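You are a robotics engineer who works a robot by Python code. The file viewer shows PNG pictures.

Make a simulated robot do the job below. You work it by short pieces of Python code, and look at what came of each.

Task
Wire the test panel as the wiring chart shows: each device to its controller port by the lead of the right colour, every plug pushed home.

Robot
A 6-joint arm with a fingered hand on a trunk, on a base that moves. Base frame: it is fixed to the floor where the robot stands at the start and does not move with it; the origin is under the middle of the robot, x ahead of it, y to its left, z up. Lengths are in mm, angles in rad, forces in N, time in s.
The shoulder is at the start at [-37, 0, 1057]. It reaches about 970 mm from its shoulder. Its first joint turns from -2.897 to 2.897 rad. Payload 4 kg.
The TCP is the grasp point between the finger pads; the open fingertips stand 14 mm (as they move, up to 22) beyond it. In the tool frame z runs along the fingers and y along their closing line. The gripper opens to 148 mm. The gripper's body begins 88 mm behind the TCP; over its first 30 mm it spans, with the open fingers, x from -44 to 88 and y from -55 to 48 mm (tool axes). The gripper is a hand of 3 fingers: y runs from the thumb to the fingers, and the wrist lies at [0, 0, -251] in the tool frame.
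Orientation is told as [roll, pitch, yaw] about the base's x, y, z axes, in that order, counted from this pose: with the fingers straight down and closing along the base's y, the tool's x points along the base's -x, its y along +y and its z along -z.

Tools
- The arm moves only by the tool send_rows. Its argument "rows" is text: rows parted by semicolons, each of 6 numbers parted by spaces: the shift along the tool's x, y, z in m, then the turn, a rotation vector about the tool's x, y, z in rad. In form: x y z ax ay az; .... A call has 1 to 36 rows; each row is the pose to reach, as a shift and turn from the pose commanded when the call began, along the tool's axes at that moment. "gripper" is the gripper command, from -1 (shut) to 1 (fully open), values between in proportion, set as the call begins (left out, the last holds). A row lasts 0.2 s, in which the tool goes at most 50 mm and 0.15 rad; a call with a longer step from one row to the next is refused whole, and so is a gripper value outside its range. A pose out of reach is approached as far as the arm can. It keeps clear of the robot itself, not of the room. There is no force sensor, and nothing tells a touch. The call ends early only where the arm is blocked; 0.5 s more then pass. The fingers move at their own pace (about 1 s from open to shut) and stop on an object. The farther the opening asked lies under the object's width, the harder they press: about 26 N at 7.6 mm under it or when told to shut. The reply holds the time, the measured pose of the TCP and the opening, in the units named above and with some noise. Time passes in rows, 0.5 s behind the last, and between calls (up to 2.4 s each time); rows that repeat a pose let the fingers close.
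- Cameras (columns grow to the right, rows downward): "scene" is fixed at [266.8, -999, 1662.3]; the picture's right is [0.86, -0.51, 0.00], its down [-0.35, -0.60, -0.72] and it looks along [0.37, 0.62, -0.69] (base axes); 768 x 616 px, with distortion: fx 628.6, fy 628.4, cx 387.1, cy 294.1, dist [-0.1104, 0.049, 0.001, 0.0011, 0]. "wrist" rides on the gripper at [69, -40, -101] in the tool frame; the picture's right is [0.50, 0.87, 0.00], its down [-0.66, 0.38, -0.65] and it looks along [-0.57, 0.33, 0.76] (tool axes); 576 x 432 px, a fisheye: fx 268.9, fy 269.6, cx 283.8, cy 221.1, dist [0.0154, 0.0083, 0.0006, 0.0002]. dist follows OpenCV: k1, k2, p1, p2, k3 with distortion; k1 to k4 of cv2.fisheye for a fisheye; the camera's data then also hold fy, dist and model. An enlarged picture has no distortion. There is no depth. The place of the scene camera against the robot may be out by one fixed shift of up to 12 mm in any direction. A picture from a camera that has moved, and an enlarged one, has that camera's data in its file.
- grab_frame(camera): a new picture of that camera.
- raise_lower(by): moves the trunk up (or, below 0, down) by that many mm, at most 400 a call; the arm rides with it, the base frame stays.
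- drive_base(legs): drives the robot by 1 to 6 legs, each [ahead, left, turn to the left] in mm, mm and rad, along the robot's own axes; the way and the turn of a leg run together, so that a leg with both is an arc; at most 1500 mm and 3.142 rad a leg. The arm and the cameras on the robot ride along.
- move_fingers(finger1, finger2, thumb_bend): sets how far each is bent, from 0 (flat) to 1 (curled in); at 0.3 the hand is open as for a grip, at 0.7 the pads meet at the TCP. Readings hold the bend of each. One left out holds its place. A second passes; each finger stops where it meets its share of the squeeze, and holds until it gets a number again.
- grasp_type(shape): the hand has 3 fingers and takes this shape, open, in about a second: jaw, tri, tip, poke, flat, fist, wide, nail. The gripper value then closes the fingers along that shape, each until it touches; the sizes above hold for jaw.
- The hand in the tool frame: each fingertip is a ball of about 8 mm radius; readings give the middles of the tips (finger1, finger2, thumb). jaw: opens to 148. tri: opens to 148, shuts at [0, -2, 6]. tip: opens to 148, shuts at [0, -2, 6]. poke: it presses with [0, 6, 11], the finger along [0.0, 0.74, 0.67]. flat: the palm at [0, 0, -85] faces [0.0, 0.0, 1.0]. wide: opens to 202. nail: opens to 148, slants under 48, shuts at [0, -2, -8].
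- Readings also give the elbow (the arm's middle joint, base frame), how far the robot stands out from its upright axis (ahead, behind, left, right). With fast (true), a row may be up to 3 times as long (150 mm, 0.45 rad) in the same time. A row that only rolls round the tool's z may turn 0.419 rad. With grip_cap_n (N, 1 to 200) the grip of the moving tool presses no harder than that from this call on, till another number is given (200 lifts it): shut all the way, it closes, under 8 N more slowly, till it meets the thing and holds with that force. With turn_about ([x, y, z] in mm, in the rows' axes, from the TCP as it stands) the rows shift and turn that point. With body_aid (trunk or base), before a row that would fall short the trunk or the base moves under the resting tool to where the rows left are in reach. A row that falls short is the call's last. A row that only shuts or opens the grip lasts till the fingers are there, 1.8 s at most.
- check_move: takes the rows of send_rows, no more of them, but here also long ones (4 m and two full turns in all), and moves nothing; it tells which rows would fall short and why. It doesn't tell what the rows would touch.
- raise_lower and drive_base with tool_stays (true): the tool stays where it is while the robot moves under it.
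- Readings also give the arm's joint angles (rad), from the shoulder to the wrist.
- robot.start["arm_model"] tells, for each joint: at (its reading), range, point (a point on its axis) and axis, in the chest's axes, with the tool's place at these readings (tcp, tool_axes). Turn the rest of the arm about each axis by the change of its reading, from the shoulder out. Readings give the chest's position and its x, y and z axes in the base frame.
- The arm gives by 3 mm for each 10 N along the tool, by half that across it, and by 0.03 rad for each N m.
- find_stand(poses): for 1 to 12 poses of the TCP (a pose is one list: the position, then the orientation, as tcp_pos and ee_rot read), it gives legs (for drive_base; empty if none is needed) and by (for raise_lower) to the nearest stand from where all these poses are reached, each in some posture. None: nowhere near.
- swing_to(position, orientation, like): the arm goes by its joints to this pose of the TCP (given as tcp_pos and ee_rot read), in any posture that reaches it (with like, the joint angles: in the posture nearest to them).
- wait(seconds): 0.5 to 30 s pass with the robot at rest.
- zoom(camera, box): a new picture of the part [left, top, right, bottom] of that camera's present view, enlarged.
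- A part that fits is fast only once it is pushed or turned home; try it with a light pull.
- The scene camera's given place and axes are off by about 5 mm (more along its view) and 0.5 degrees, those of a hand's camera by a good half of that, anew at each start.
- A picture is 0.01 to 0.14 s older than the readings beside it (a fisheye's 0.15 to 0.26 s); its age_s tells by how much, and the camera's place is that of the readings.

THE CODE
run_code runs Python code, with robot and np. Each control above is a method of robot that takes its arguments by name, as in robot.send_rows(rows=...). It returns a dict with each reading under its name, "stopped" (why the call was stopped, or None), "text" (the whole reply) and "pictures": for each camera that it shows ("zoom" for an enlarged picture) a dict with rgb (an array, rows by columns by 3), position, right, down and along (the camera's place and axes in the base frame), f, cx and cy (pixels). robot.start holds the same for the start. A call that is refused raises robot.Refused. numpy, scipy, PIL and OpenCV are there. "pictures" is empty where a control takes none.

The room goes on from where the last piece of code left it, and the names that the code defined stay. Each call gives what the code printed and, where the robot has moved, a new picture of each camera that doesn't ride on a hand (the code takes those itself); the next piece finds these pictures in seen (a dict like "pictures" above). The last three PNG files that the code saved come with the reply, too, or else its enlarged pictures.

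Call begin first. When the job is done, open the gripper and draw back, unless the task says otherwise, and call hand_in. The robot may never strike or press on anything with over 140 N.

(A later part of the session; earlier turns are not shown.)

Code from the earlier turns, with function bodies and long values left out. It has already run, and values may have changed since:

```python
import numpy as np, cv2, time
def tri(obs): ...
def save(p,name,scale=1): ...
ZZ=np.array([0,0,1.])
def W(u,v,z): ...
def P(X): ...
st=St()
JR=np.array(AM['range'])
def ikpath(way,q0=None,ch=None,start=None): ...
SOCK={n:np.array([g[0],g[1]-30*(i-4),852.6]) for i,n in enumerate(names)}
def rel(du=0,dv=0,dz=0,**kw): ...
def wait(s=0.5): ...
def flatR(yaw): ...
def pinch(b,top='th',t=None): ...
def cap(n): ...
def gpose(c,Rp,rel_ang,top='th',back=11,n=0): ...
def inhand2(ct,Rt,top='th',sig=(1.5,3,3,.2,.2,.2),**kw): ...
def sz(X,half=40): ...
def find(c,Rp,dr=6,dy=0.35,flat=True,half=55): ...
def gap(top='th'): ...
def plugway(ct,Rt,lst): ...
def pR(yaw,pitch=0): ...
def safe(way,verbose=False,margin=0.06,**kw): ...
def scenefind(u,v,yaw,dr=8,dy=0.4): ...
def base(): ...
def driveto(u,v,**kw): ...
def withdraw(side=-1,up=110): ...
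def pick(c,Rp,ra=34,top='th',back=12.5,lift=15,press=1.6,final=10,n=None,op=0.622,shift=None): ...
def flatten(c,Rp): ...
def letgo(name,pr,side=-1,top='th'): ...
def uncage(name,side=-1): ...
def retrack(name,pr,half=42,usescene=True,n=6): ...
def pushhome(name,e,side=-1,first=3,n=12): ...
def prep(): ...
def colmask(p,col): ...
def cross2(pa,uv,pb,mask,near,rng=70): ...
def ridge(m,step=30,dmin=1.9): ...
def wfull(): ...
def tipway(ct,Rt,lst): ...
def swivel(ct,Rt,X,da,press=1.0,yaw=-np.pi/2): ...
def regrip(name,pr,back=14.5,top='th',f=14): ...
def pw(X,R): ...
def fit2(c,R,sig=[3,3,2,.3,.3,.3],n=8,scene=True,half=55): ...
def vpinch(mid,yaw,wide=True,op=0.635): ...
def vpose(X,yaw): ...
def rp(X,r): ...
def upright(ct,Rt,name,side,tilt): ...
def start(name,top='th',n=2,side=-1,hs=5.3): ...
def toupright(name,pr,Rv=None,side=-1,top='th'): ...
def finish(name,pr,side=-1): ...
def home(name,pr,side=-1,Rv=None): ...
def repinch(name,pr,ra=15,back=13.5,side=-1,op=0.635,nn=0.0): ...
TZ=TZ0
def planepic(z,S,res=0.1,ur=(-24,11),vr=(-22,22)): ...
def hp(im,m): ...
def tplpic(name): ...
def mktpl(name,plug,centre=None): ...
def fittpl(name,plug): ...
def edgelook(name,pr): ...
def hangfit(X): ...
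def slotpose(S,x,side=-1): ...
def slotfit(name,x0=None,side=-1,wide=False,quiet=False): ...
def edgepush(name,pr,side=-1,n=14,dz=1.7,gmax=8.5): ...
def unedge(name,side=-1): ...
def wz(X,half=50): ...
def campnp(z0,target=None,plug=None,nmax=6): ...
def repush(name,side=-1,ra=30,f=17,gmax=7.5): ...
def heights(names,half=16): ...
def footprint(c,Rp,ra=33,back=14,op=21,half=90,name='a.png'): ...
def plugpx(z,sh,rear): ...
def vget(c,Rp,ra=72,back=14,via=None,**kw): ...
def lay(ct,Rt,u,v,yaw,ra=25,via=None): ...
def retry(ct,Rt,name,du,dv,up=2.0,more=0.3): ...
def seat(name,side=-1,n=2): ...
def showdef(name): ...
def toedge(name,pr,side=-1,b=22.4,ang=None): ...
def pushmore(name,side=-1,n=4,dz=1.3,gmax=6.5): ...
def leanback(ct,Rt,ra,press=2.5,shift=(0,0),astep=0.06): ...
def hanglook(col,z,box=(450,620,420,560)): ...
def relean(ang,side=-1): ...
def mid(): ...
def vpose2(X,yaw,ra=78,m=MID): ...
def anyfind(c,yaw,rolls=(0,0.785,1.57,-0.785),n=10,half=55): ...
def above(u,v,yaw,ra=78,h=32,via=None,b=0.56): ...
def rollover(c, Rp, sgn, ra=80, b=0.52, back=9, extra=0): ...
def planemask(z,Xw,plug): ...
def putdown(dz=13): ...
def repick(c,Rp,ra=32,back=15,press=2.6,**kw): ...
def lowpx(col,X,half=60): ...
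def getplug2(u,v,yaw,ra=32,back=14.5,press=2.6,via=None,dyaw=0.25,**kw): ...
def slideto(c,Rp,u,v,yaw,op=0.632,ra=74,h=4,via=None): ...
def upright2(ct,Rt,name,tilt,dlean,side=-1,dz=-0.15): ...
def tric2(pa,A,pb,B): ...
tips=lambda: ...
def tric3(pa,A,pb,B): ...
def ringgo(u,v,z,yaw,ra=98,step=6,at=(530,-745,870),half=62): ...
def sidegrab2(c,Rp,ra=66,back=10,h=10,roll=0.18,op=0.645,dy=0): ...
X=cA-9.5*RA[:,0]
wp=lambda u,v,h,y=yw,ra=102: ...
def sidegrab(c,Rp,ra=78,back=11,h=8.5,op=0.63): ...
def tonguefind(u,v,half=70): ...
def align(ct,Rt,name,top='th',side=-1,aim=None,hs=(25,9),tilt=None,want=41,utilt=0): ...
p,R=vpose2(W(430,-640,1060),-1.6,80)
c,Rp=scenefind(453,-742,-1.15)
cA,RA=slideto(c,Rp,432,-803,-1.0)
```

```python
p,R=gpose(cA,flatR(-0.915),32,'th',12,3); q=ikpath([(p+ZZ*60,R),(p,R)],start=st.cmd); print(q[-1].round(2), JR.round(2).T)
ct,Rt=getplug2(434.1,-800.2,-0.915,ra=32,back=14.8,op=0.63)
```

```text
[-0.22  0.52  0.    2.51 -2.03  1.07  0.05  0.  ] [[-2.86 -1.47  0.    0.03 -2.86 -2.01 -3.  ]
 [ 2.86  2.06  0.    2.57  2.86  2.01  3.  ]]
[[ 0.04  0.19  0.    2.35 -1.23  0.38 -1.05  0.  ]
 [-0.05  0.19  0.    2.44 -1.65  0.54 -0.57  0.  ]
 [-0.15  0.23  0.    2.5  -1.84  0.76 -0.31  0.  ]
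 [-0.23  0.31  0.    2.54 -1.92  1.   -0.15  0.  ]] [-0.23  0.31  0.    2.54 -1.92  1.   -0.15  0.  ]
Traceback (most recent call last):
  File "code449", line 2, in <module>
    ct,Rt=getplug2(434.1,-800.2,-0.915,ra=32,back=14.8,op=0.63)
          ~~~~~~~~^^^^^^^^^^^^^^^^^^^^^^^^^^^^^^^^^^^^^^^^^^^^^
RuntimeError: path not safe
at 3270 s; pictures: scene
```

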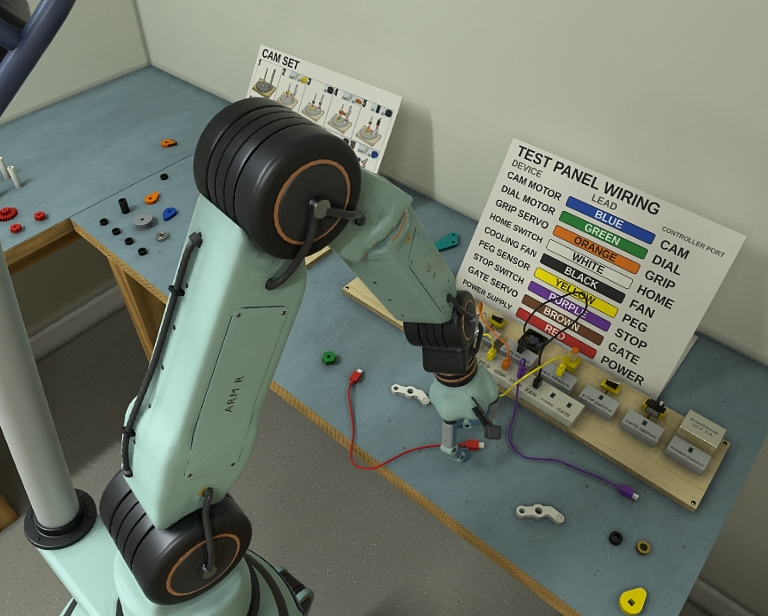

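```python
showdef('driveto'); rel(0,0,50,step=15); driveto(-20,-700,tool_stays=True); print(base())
ct,Rt=getplug2(434.1,-800.2,-0.915,ra=32,back=14.8,op=0.63)
```

```text
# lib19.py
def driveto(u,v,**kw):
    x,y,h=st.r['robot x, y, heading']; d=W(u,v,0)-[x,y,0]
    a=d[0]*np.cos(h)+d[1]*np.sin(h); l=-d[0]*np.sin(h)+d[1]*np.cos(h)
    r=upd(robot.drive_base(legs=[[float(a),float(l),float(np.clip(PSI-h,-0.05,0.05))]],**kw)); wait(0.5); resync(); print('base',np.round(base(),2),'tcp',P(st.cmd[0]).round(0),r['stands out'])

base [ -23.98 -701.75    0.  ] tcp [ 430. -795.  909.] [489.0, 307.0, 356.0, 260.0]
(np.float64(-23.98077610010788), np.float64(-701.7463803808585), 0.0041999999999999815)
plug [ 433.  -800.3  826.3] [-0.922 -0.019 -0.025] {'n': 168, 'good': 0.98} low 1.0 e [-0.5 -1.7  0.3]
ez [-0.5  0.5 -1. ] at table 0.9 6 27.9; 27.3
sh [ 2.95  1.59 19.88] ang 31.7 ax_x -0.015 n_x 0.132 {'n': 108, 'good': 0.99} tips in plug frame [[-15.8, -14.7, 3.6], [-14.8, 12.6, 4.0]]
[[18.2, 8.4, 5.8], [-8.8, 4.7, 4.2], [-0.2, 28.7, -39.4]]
at 3291 s; pictures: scene, a.png
```

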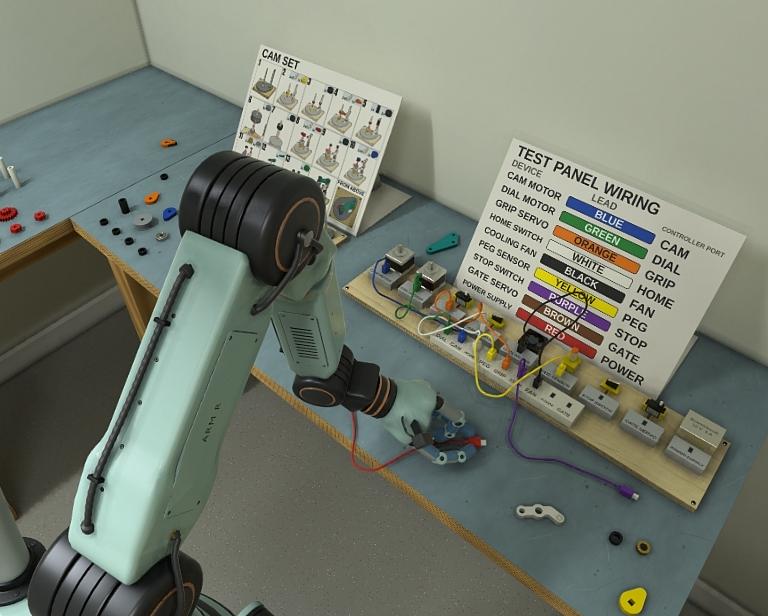

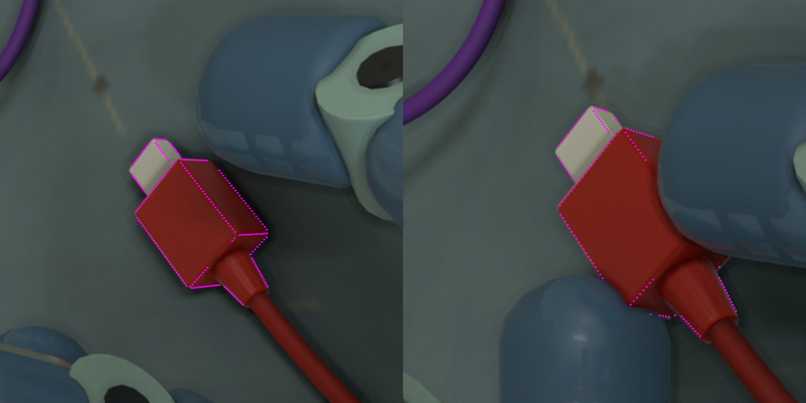

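```python
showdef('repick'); putdown(); 
c2,R2=find(W(433,-800,TZ+5),flatR(-0.92),dr=8,dy=0.3); i0=st.im
ct,Rt=pick(*flatten(c2,R2),32,back=13.8,press=3.2,op=0.63); print(st.r['fingertips']); save(np.hstack([i0,st.im]),'a.png',0.7)
```

```text
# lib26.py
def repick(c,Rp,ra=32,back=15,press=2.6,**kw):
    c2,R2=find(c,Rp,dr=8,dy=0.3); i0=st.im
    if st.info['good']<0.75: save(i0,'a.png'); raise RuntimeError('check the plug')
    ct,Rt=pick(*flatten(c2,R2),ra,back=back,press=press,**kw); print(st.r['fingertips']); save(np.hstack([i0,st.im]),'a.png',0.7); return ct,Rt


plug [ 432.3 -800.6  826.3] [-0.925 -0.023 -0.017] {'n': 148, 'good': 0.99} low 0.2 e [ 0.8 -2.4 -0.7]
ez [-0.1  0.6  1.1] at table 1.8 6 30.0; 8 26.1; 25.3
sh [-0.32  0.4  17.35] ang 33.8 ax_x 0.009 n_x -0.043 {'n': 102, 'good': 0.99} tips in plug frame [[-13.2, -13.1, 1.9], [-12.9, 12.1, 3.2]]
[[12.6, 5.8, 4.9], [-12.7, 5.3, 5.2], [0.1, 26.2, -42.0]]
at 3309 s; pictures: scene, a.png
```

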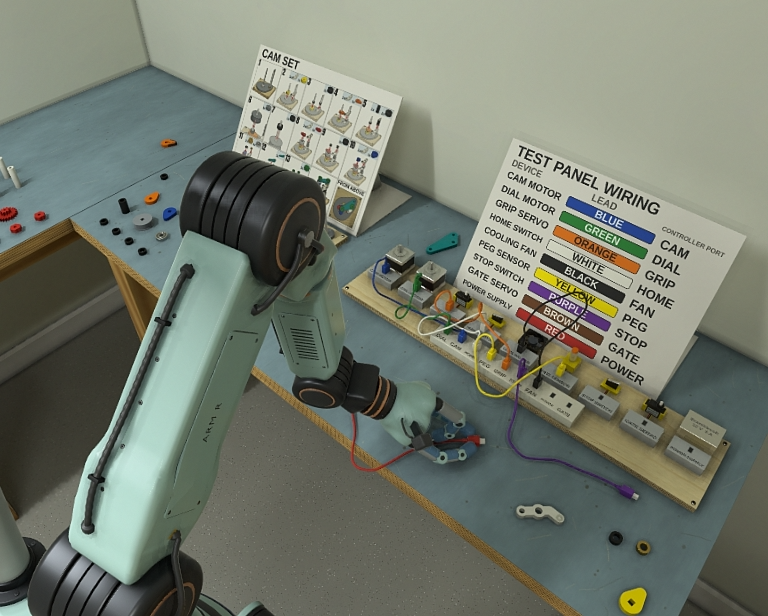

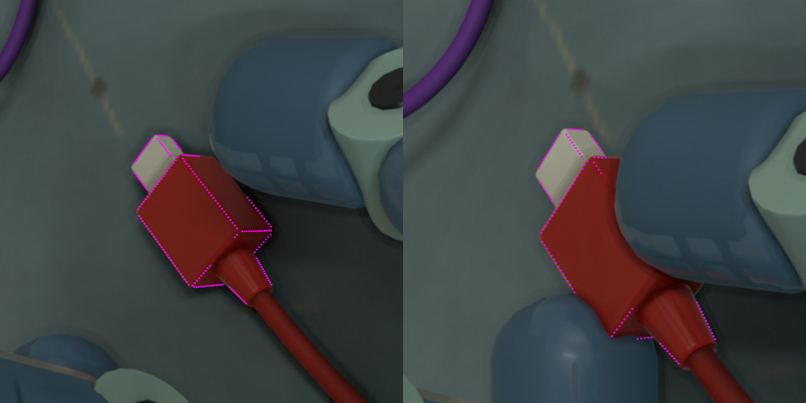

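```python
cap(11); pinch(0.75)
way=plugway(ct,Rt,[(W(425,-785,915),pR(-1.0,-0.05)),(W(400,-735,1015),pR(-1.15,-0.1)),(W(395,-690,1110),pR(-1.25,-0.1))])
safe(way,step=14,astep=0.05,verbose=True); wait(0.5); print(gap()); ims=[sz(W(390,-620,900),110)['rgb']]
safe(plugway(ct,Rt,[(W(400,-660,1190),pR(-1.3,-0.1))]),step=10); wait(1); print(gap()); ims.append(sz(W(390,-620,900),110)['rgb']); save(np.hstack(ims),'a.png',0.8)
```

```text
[[-0.26  0.43  0.    2.29 -1.79  0.99 -0.27  0.  ]
 [-0.29  0.34  0.    2.29 -1.68  1.01 -0.36  0.  ]
 [-0.39  0.25  0.    2.24 -1.47  1.12 -0.51  0.  ]
 [-0.49  0.19  0.    2.16 -1.3   1.26 -0.62  0.  ]
 [-0.55  0.14  0.    2.06 -1.2   1.38 -0.74  0.  ]
 [-0.61  0.12  0.    1.93 -1.12  1.52 -0.84  0.  ]] [-0.61  0.12  0.    1.93 -1.12  1.52 -0.84  0.  ]
24.97218452598811
24.97218452598811
at 3320 s; pictures: scene, a.png
```

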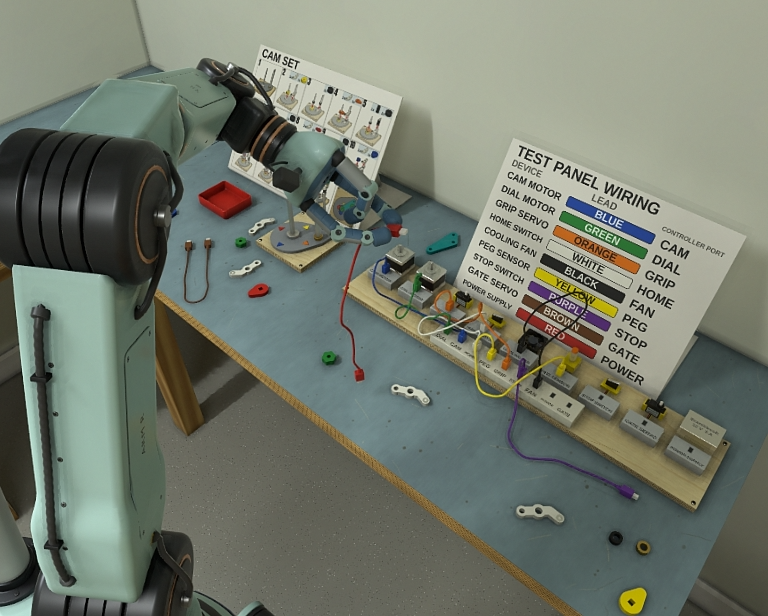

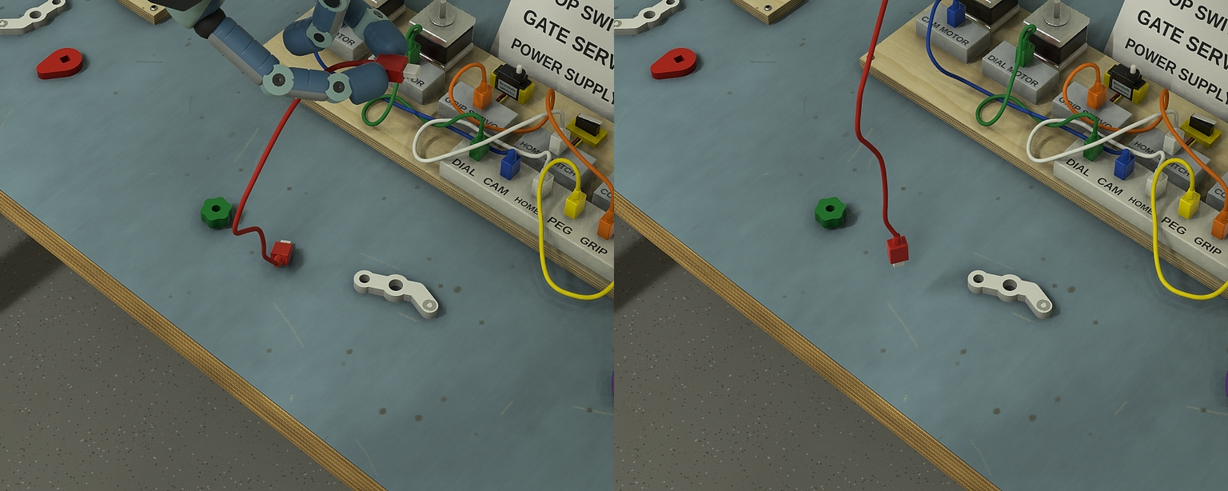

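```python
safe(plugway(ct,Rt,[(W(400,-662,1225),pR(-1.3,-0.1)),(W(400,-860,1225),pR(-1.3,-0.1))]),step=10); wait(2); print(gap())
w=wfull(); save(w['rgb'],'b.png',2); z=sz(W(385,-795,880),45); save(z['rgb'],'a.png')
```

```text
24.97218452598811
at 3328 s; pictures: scene, b.png, a.png
```

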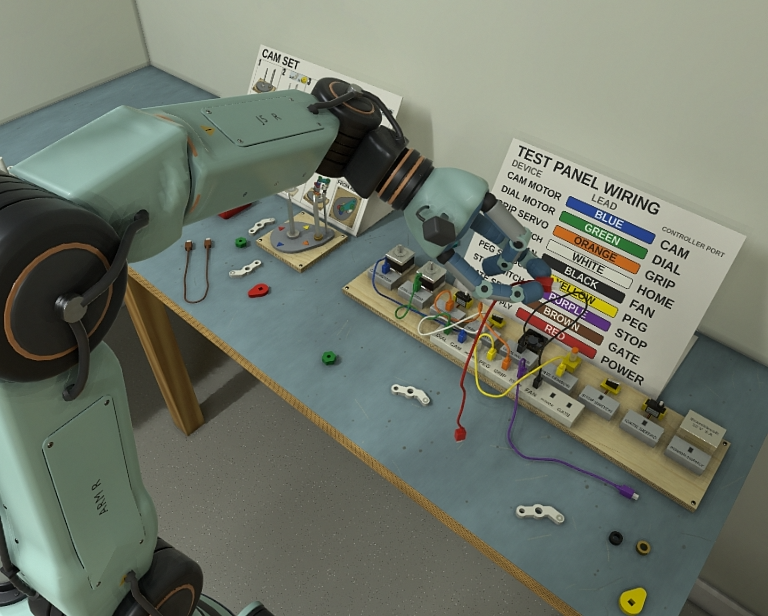

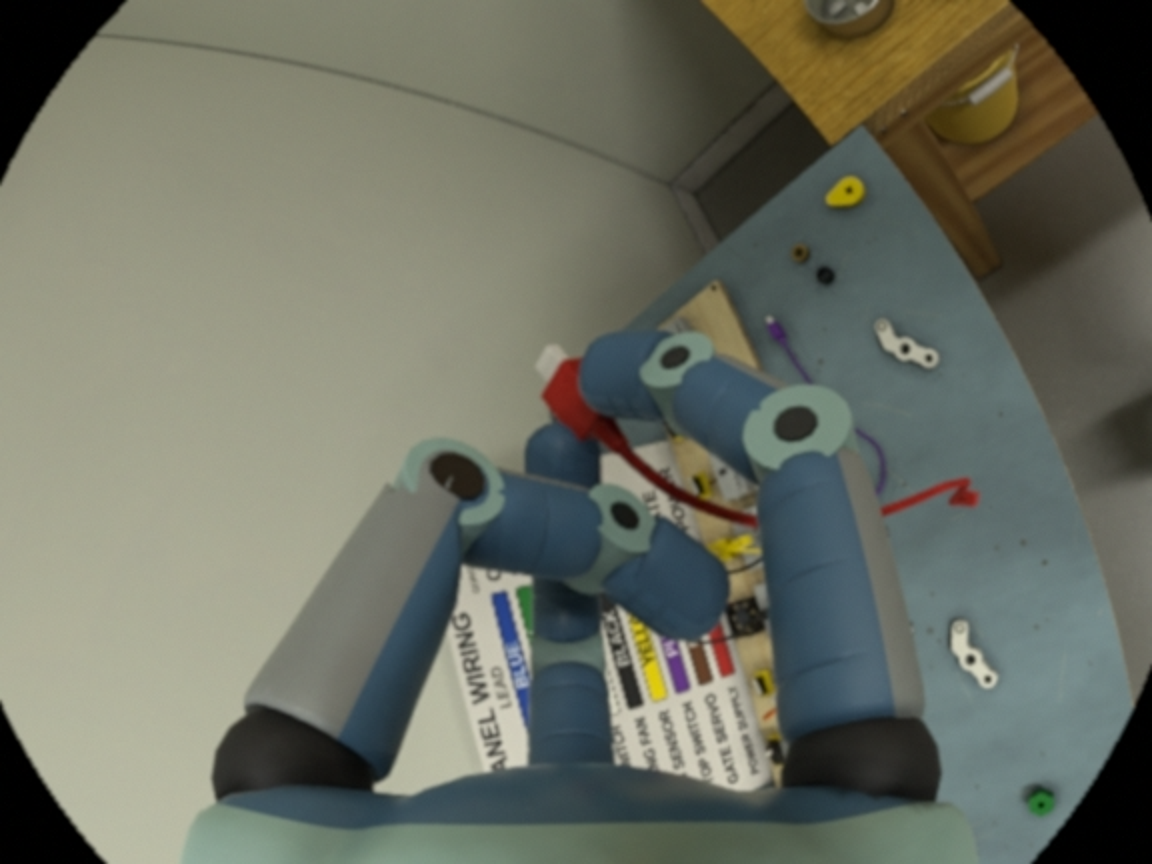

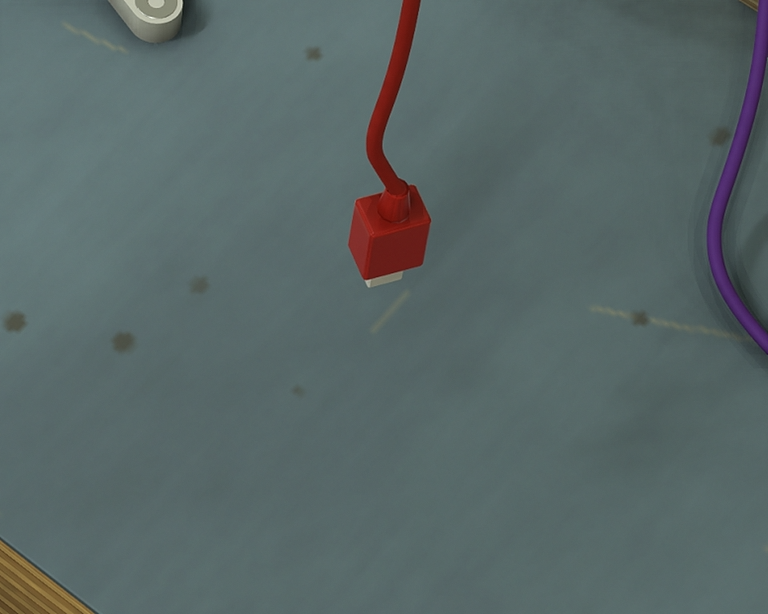

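```python
Xh,res=tri([(z,np.array([391,240.])),(w,np.array([966,497.])/2)]); print(P(Xh),res)
c2,R2=hangfit(Xh-ZZ*16); save(st.im,'a.png')
```

```text
[ 388.874 -792.308  898.509] [0.14 0.14]
hang [ 388. -792.  893.] axis [-0.01  0.02 -1.  ] normal yaw 1.01 1.0
at 3328 s; pictures: a.png
```

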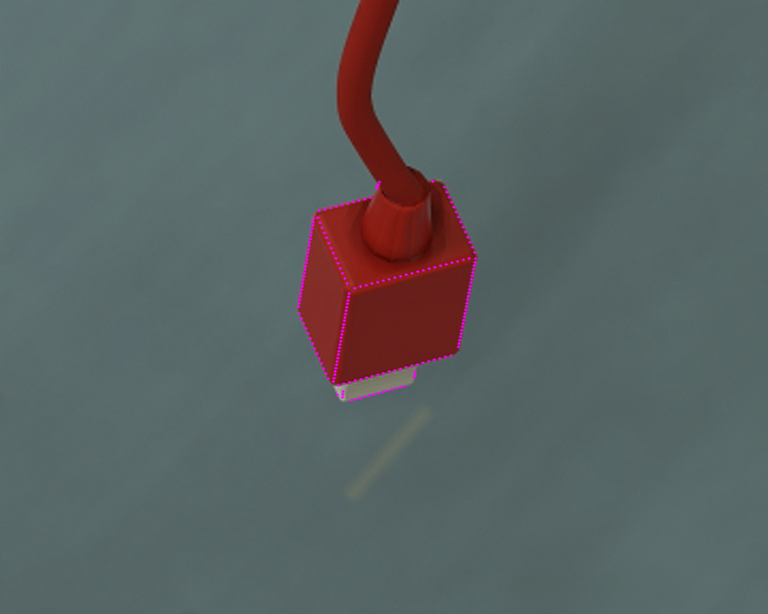

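```python
rel(-16,-16,0,step=8); wait(1); rel(0,0,-63,step=7); wait(0.5)
ims=[sz(W(380,-800,840),45)['rgb']]
for d in [(8,13,-8),(13,21,-16),(16,22,-24)]:
    rel(*d,step=5); wait(0.5); ims.append(sz(W(380,-800,840),45)['rgb'])
save(np.vstack([np.hstack(ims[:2]),np.hstack(ims[2:])]),'a.png',0.7); print(P(st.cmd[0]+st.cmd[1]@ct),gap())
```

```text
[ 421. -820. 1114.] 24.97218452598811
at 3340 s; pictures: scene, a.png
```

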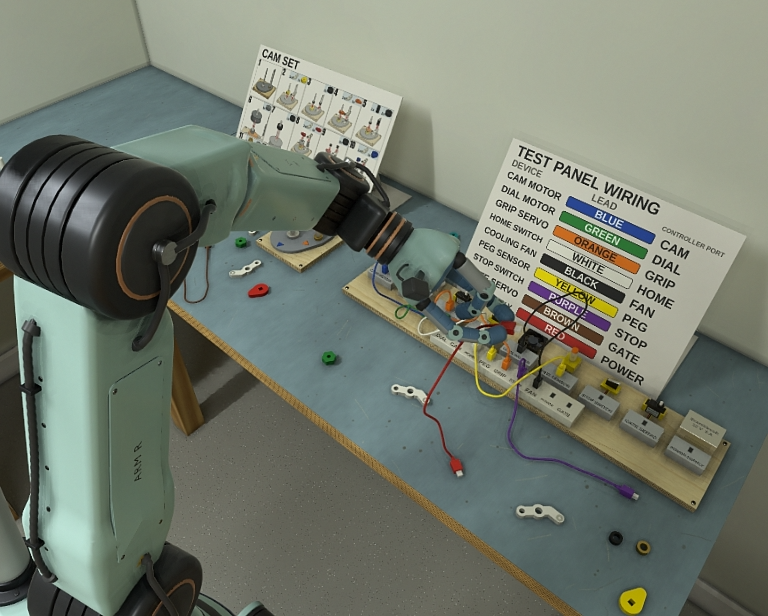

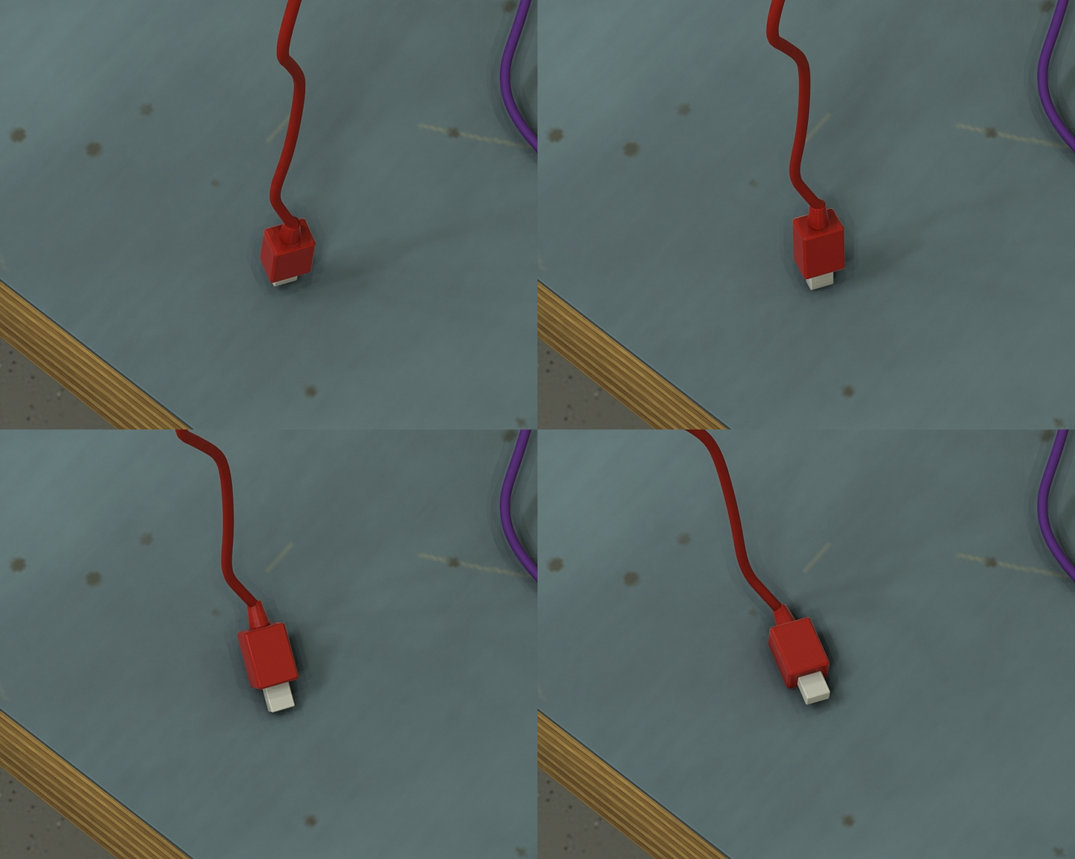

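```python
name='POWER'; S=W(*SOCK[name])
way=plugway(ct,Rt,[(W(470,-850,1062),pR(-1.25,0.15)),(W(520,-882,1005),pR(-1.2,0.5)),(W(552,-888,960),pR(-1.25,0.95))])
safe(way,step=12,astep=0.05,verbose=True); wait(0.5); ct,Rt=inhand2(ct,Rt); save(wfull()['rgb'],'a.png',2); save(sz(W(490,-810,880),100)['rgb'],'b.png')
```

```text
[[-0.18  0.09  0.    1.92 -1.14  1.14 -1.06  0.  ]
 [-0.08  0.14  0.    1.84 -1.02  1.01 -1.2   0.  ]
 [ 0.03  0.21  0.    1.73 -0.79  0.9  -1.46  0.  ]
 [ 0.14  0.31  0.    1.58 -0.5   0.87 -1.77  0.  ]
 [ 0.2   0.39  0.    1.44 -0.28  0.95 -1.95  0.  ]
 [ 0.26  0.48  0.    1.3  -0.1   1.06 -2.09  0.  ]
 [ 0.31  0.6   0.    1.12  0.05  1.21 -2.19  0.  ]] [ 0.31  0.6   0.    1.12  0.05  1.21 -2.19  0.  ]
sh [-0.74 -2.71 16.31] ang 43.9 ax_x 0.012 n_x -0.092 {'n': 105, 'good': 0.92} tips in plug frame [[-12.6, -12.8, 2.2], [-13.7, 12.1, 2.8]]
at 3346 s; pictures: scene, a.png, b.png
```

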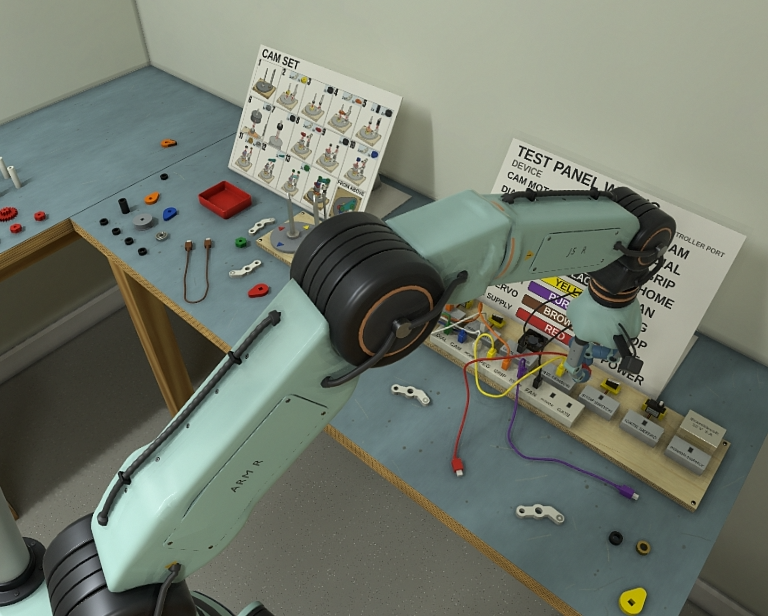

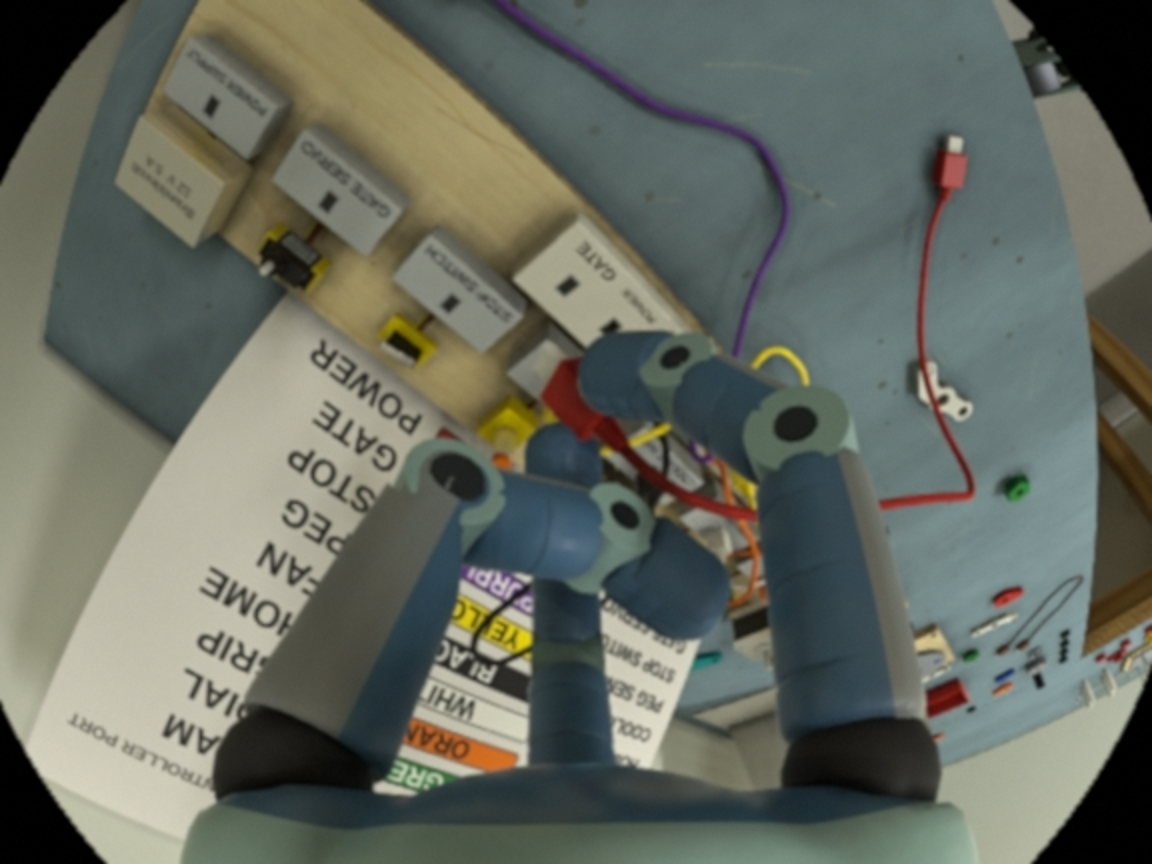

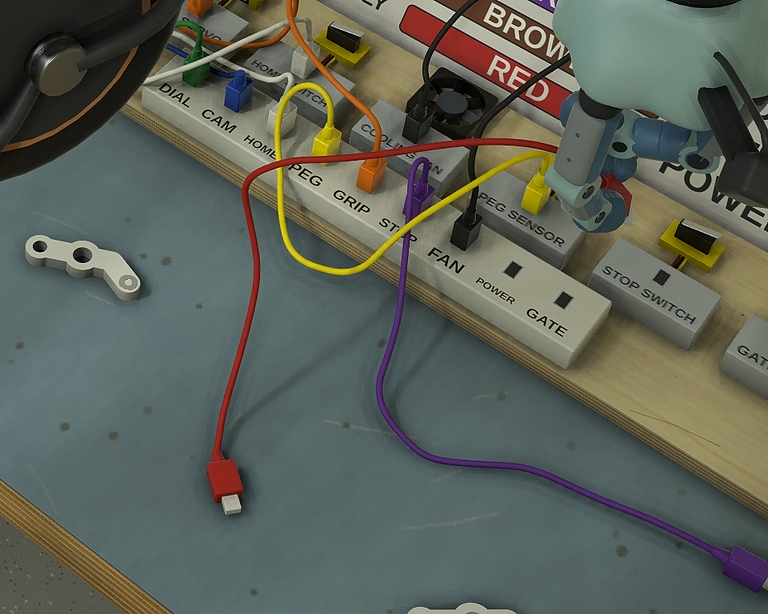

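```python
safe(plugway(ct,Rt,[(W(568,-872,912),pR(-1.48,1.3))]),step=10,astep=0.05); wait(0.5); ct,Rt=inhand2(ct,Rt)
ct,Rt=align(ct,Rt,name,aim=(-0.5,-0.2),hs=(24,9),tilt=0.1)
save(wfull()['rgb'],'c.png',2)
```

```text
sh [-0.76 -2.94 16.32] ang 45.4 ax_x 0.021 n_x -0.051 {'n': 106, 'good': 0.92} tips in plug frame [[-12.5, -12.9, 2.9], [-13.9, 12.0, 2.5]]
sh [-0.47 -3.05 15.9 ] ang 45.5 ax_x 0.015 n_x -0.08 {'n': 105, 'good': 0.92} tips in plug frame [[-12.4, -12.6, 2.2], [-13.6, 12.4, 2.5]]
avgfit [-0.49 -3.02 15.92] sd [0.01 0.01 0.01] {'n': 106, 'good': 0.93} tips in plug frame [[-12.4, -12.6, 2.2], [-13.6, 12.3, 2.5]]
avgfit [-0.54 -2.97 16.  ] sd [0.03 0.01 0.05] {'n': 106, 'good': 0.92} tips in plug frame [[-12.5, -12.7, 2.0], [-13.6, 12.3, 2.8]]
tip [-0.18  0.59  9.94] diff [-0.28  0.45  0.98] lean [ 0.006 -0.094] tw 0.02 moved [0.17 0.09 0.08] 0.92 pnp 3 0.03 (True, 0.93)
tip [-0.88 -0.59  4.11] diff [-0.66  0.06  1.08] lean [-0.002 -0.099] tw 0.003 moved [0.26 0.12 0.21] 0.94 pnp 3 0.02 (True, 0.93)
tip [-0.21  0.03  2.56] diff [-0.29  0.37  1.14] lean [-0.002 -0.099] tw 0.003 moved [0.27 0.12 0.21] 0.94 pnp 3 0.03 (True, 0.94)
tip [-0.66 -0.49  1.37] diff [-0.51  0.04  1.01] lean [-0.003 -0.1  ] tw 0.002 moved [0.24 0.11 0.21] 0.99 pnp 3 0.04 (True, 0.94)
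tip [-0.55 -0.43  0.25] diff [-0.51 -0.1   1.47] lean [-0.002 -0.098] tw 0.004 moved [0.21 0.18 0.15] 0.97 pnp 3 0.02 (True, 0.97)
tip [-0.84 -0.78 -0.56] diff [-0.8  -0.46  1.95] lean [-0.002 -0.1  ] tw 0.005 moved [0.41 0.36 0.32] 0.98 pnp 2 0.01 (True, 0.96)
tilt 0.1
at 3359 s; pictures: scene, a.png, c.png
```

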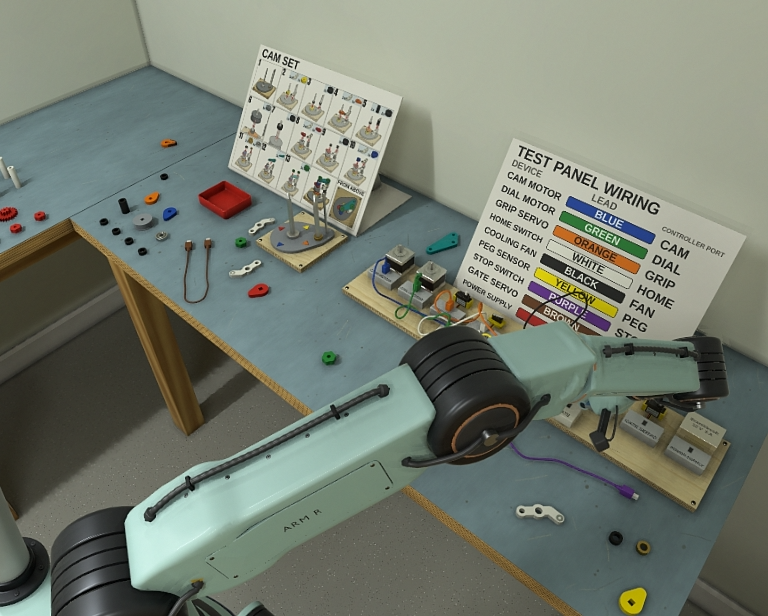

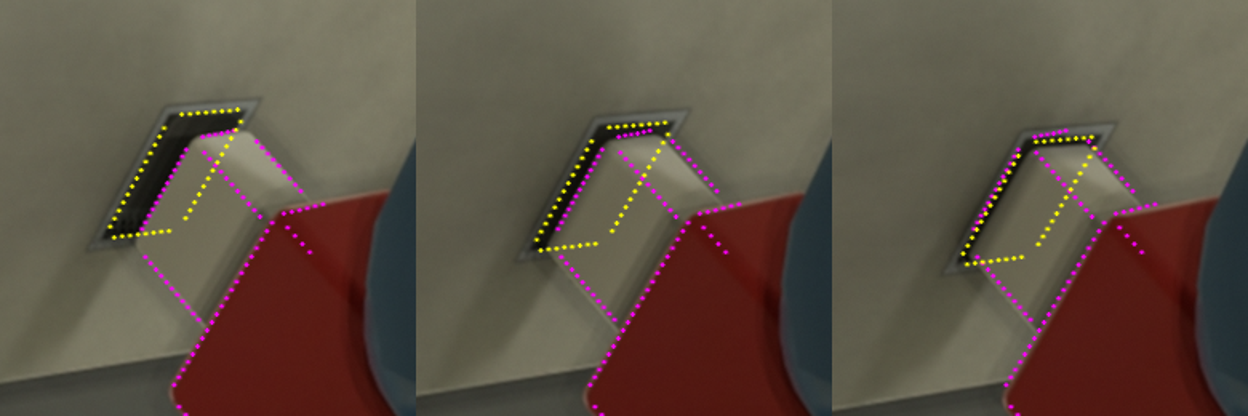

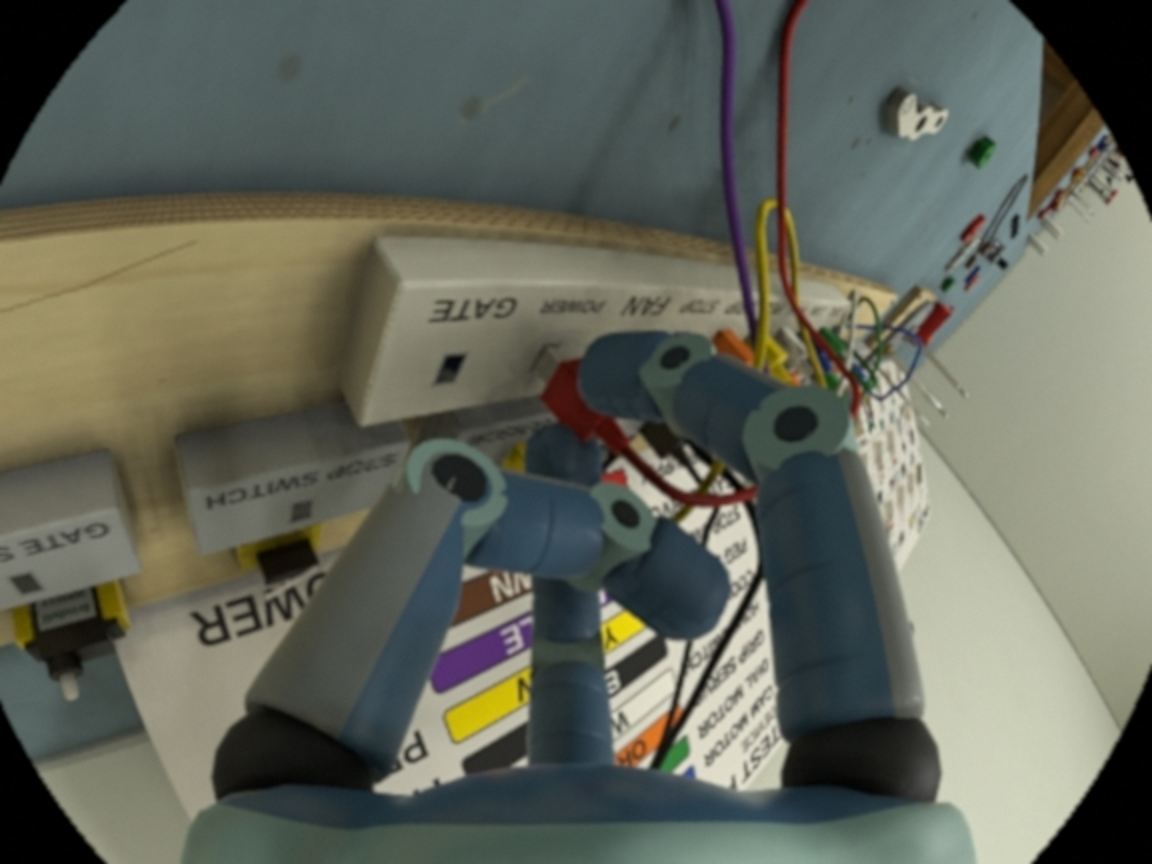

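```python
rel(0,-1.5,-0.4,step=1.5); wait(0.5); pr=seat(name,n=3)
```

```text
POWER h 6.4 lean [-0.05 -0.11] tw -0.01 off [ 0. -0.] sc 0.72 pin [-13.1  -1.2   4. ] gap 25.0 give [-0.   0.3  1.6] pnp 3
POWER h 5.9 lean [-0.02 -0.02] tw -0.01 off [0.  0.1] sc 0.76 pin [-13.4  -1.8   3.5] gap 25.7 give [-0.2  0.1  1.7] pnp 3
POWER h 5.8 lean [-0.    0.01] tw -0.01 off [-0.   0.1] sc 0.77 pin [-12.9  -1.5   3.2] gap 25.7 give [0.  0.1 2. ] pnp 3
POWER h 5.8 lean [0.   0.03] tw -0.01 off [-0.1  0. ] sc 0.79 pin [-12.7  -1.4   3.1] gap 25.7 give [-0.  -0.4  2.7] pnp 3
at 3365 s; pictures: scene, a.png
```

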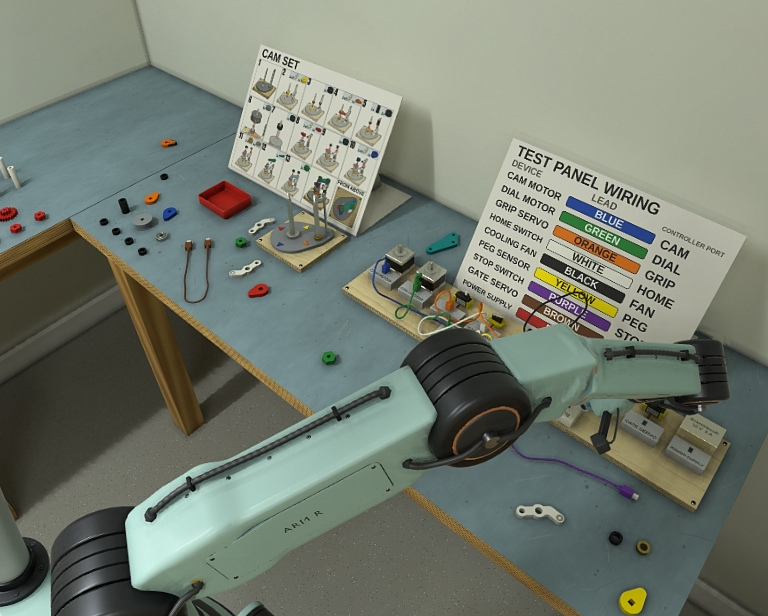

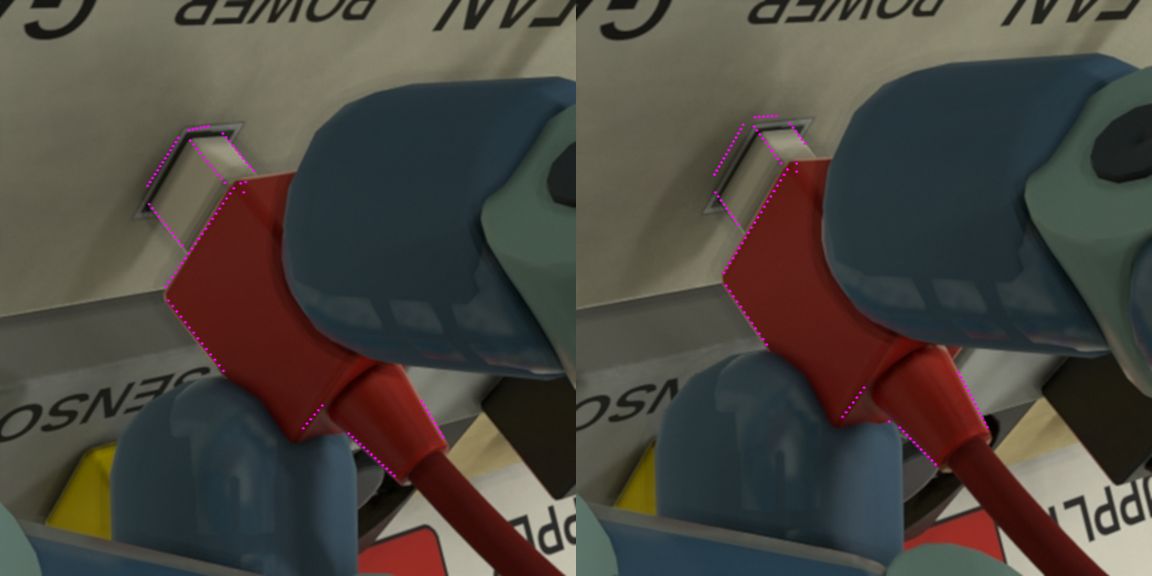

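```python
pr=toedge(name,pr,ang=38); print(st.pin, st.h)
if abs(st.pin[2])<3.6 and st.pin[0]<-20 and st.h<7: pr=edgepush(name,pr)
```

```text
POWER h 5.3 lean [ 0.04 -0.04] tw -0.06 off [-0.1  0.1] sc 0.76 pin [-24.4   1.2  -3.3] gap 29.3 give [-0.5  0.3  1.1] pnp 3
   want [-0.9  0.1 -0.6]
POWER h 5.5 lean [-0.03  0.04] tw -0.0 off [0.1 0.1] sc 0.77 pin [-24.3  -1.4  -1. ] gap 20.9 give [-0.3  0.1  1.7] pnp 3
[-24.305  -1.447  -1.023] 5.5085319263477
POWER h 5.5 lean [-0.01  0.08] tw -0.01 off [0.1 0. ] sc 0.79 pin [-24.1  -0.9  -1.2] gap 18.2 give [-0.4  0.3  1.9] pnp 3
POWER h 4.9 lean [-0.02  0.04] tw -0.02 off [0.2 0.1] sc 0.79 pin [-23.7  -1.5  -0.8] gap 18.0 give [-0.3 -0.1  2.9] pnp 3
POWER h 4.5 lean [0.01 0.03] tw -0.02 off [ 0.3 -0. ] sc 0.8 pin [-23.   -1.   -1.1] gap 18.0 give [-0.2 -0.2  3.4] pnp 3
POWER h 3.9 lean [-0.01 -0.  ] tw -0.01 off [0.3 0. ] sc 0.81 pin [-23.4  -1.1  -1.6] gap 17.3 give [-0.2 -0.4  4.3] pnp 3
POWER h 3.9 lean [ 0.01 -0.01] tw 0.01 off [ 0.2 -0. ] sc 0.8 pin [-22.4  -0.4  -1.9] gap 17.9 give [-0.3 -0.   4.8] pnp 3
POWER h 0.8 lean [-0.04 -0.05] tw 0.0 off [ 0.2 -0. ] sc 0.8 pin [-22.8  -0.9  -1.4] gap 17.9 give [0.2 0.4 3.9] pnp 3
POWER h -0.4 lean [-0.05 -0.05] tw -0.01 off [0.1 0. ] sc 0.77 pin [-22.8  -1.2  -1. ] gap 17.9 give [0.1 0.1 4.3] pnp 3
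at 3380 s; pictures: scene, b.png, a.png
```

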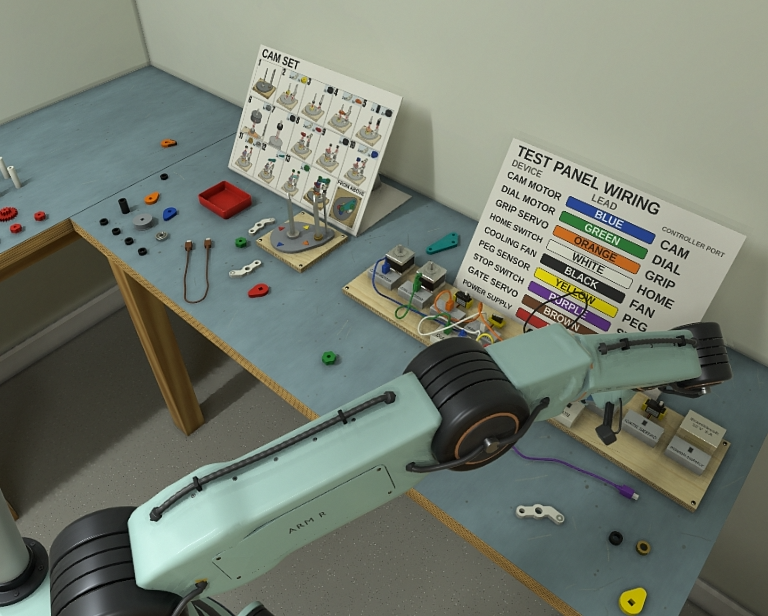

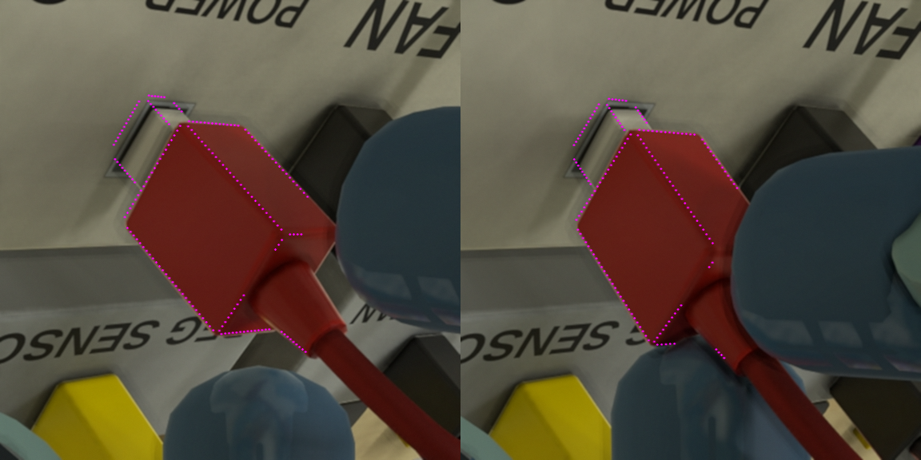

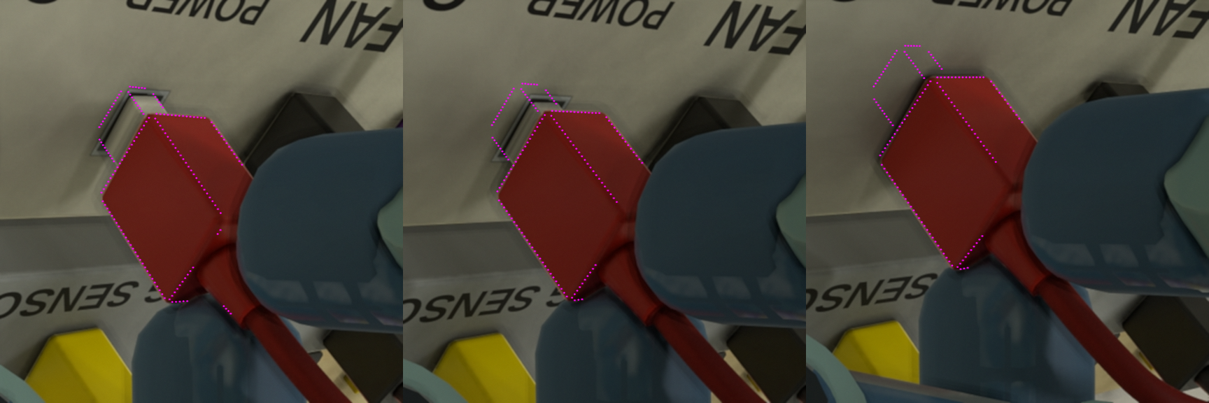

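```python
rel(0,0,-1.2,step=2); pr=unedge(name); st.tpl=None; withdraw()
p,R=vpose2(W(430,-600,1070),-1.6,80); safe([(W(470,-850,1060),vpose2(X,-1.6,100)[1]),(p,R)],free=True,astep=0.1); wait(0.5)
save(sz(W(490,-830,860),115)['rgb'],'a.png'); save(wfull()['rgb'],'c.png',2)
```

```text
last give 4.6
POWER h -0.3 lean [0.01 0.  ] tw -0.0 off [0.2 0.1] sc 0.74 pin [-27.9  -0.3  -6.1] gap 46.7 give [-0.4  0.2  0.5] pnp 3
at 3393 s; pictures: scene, b.png, a.png, c.png
```

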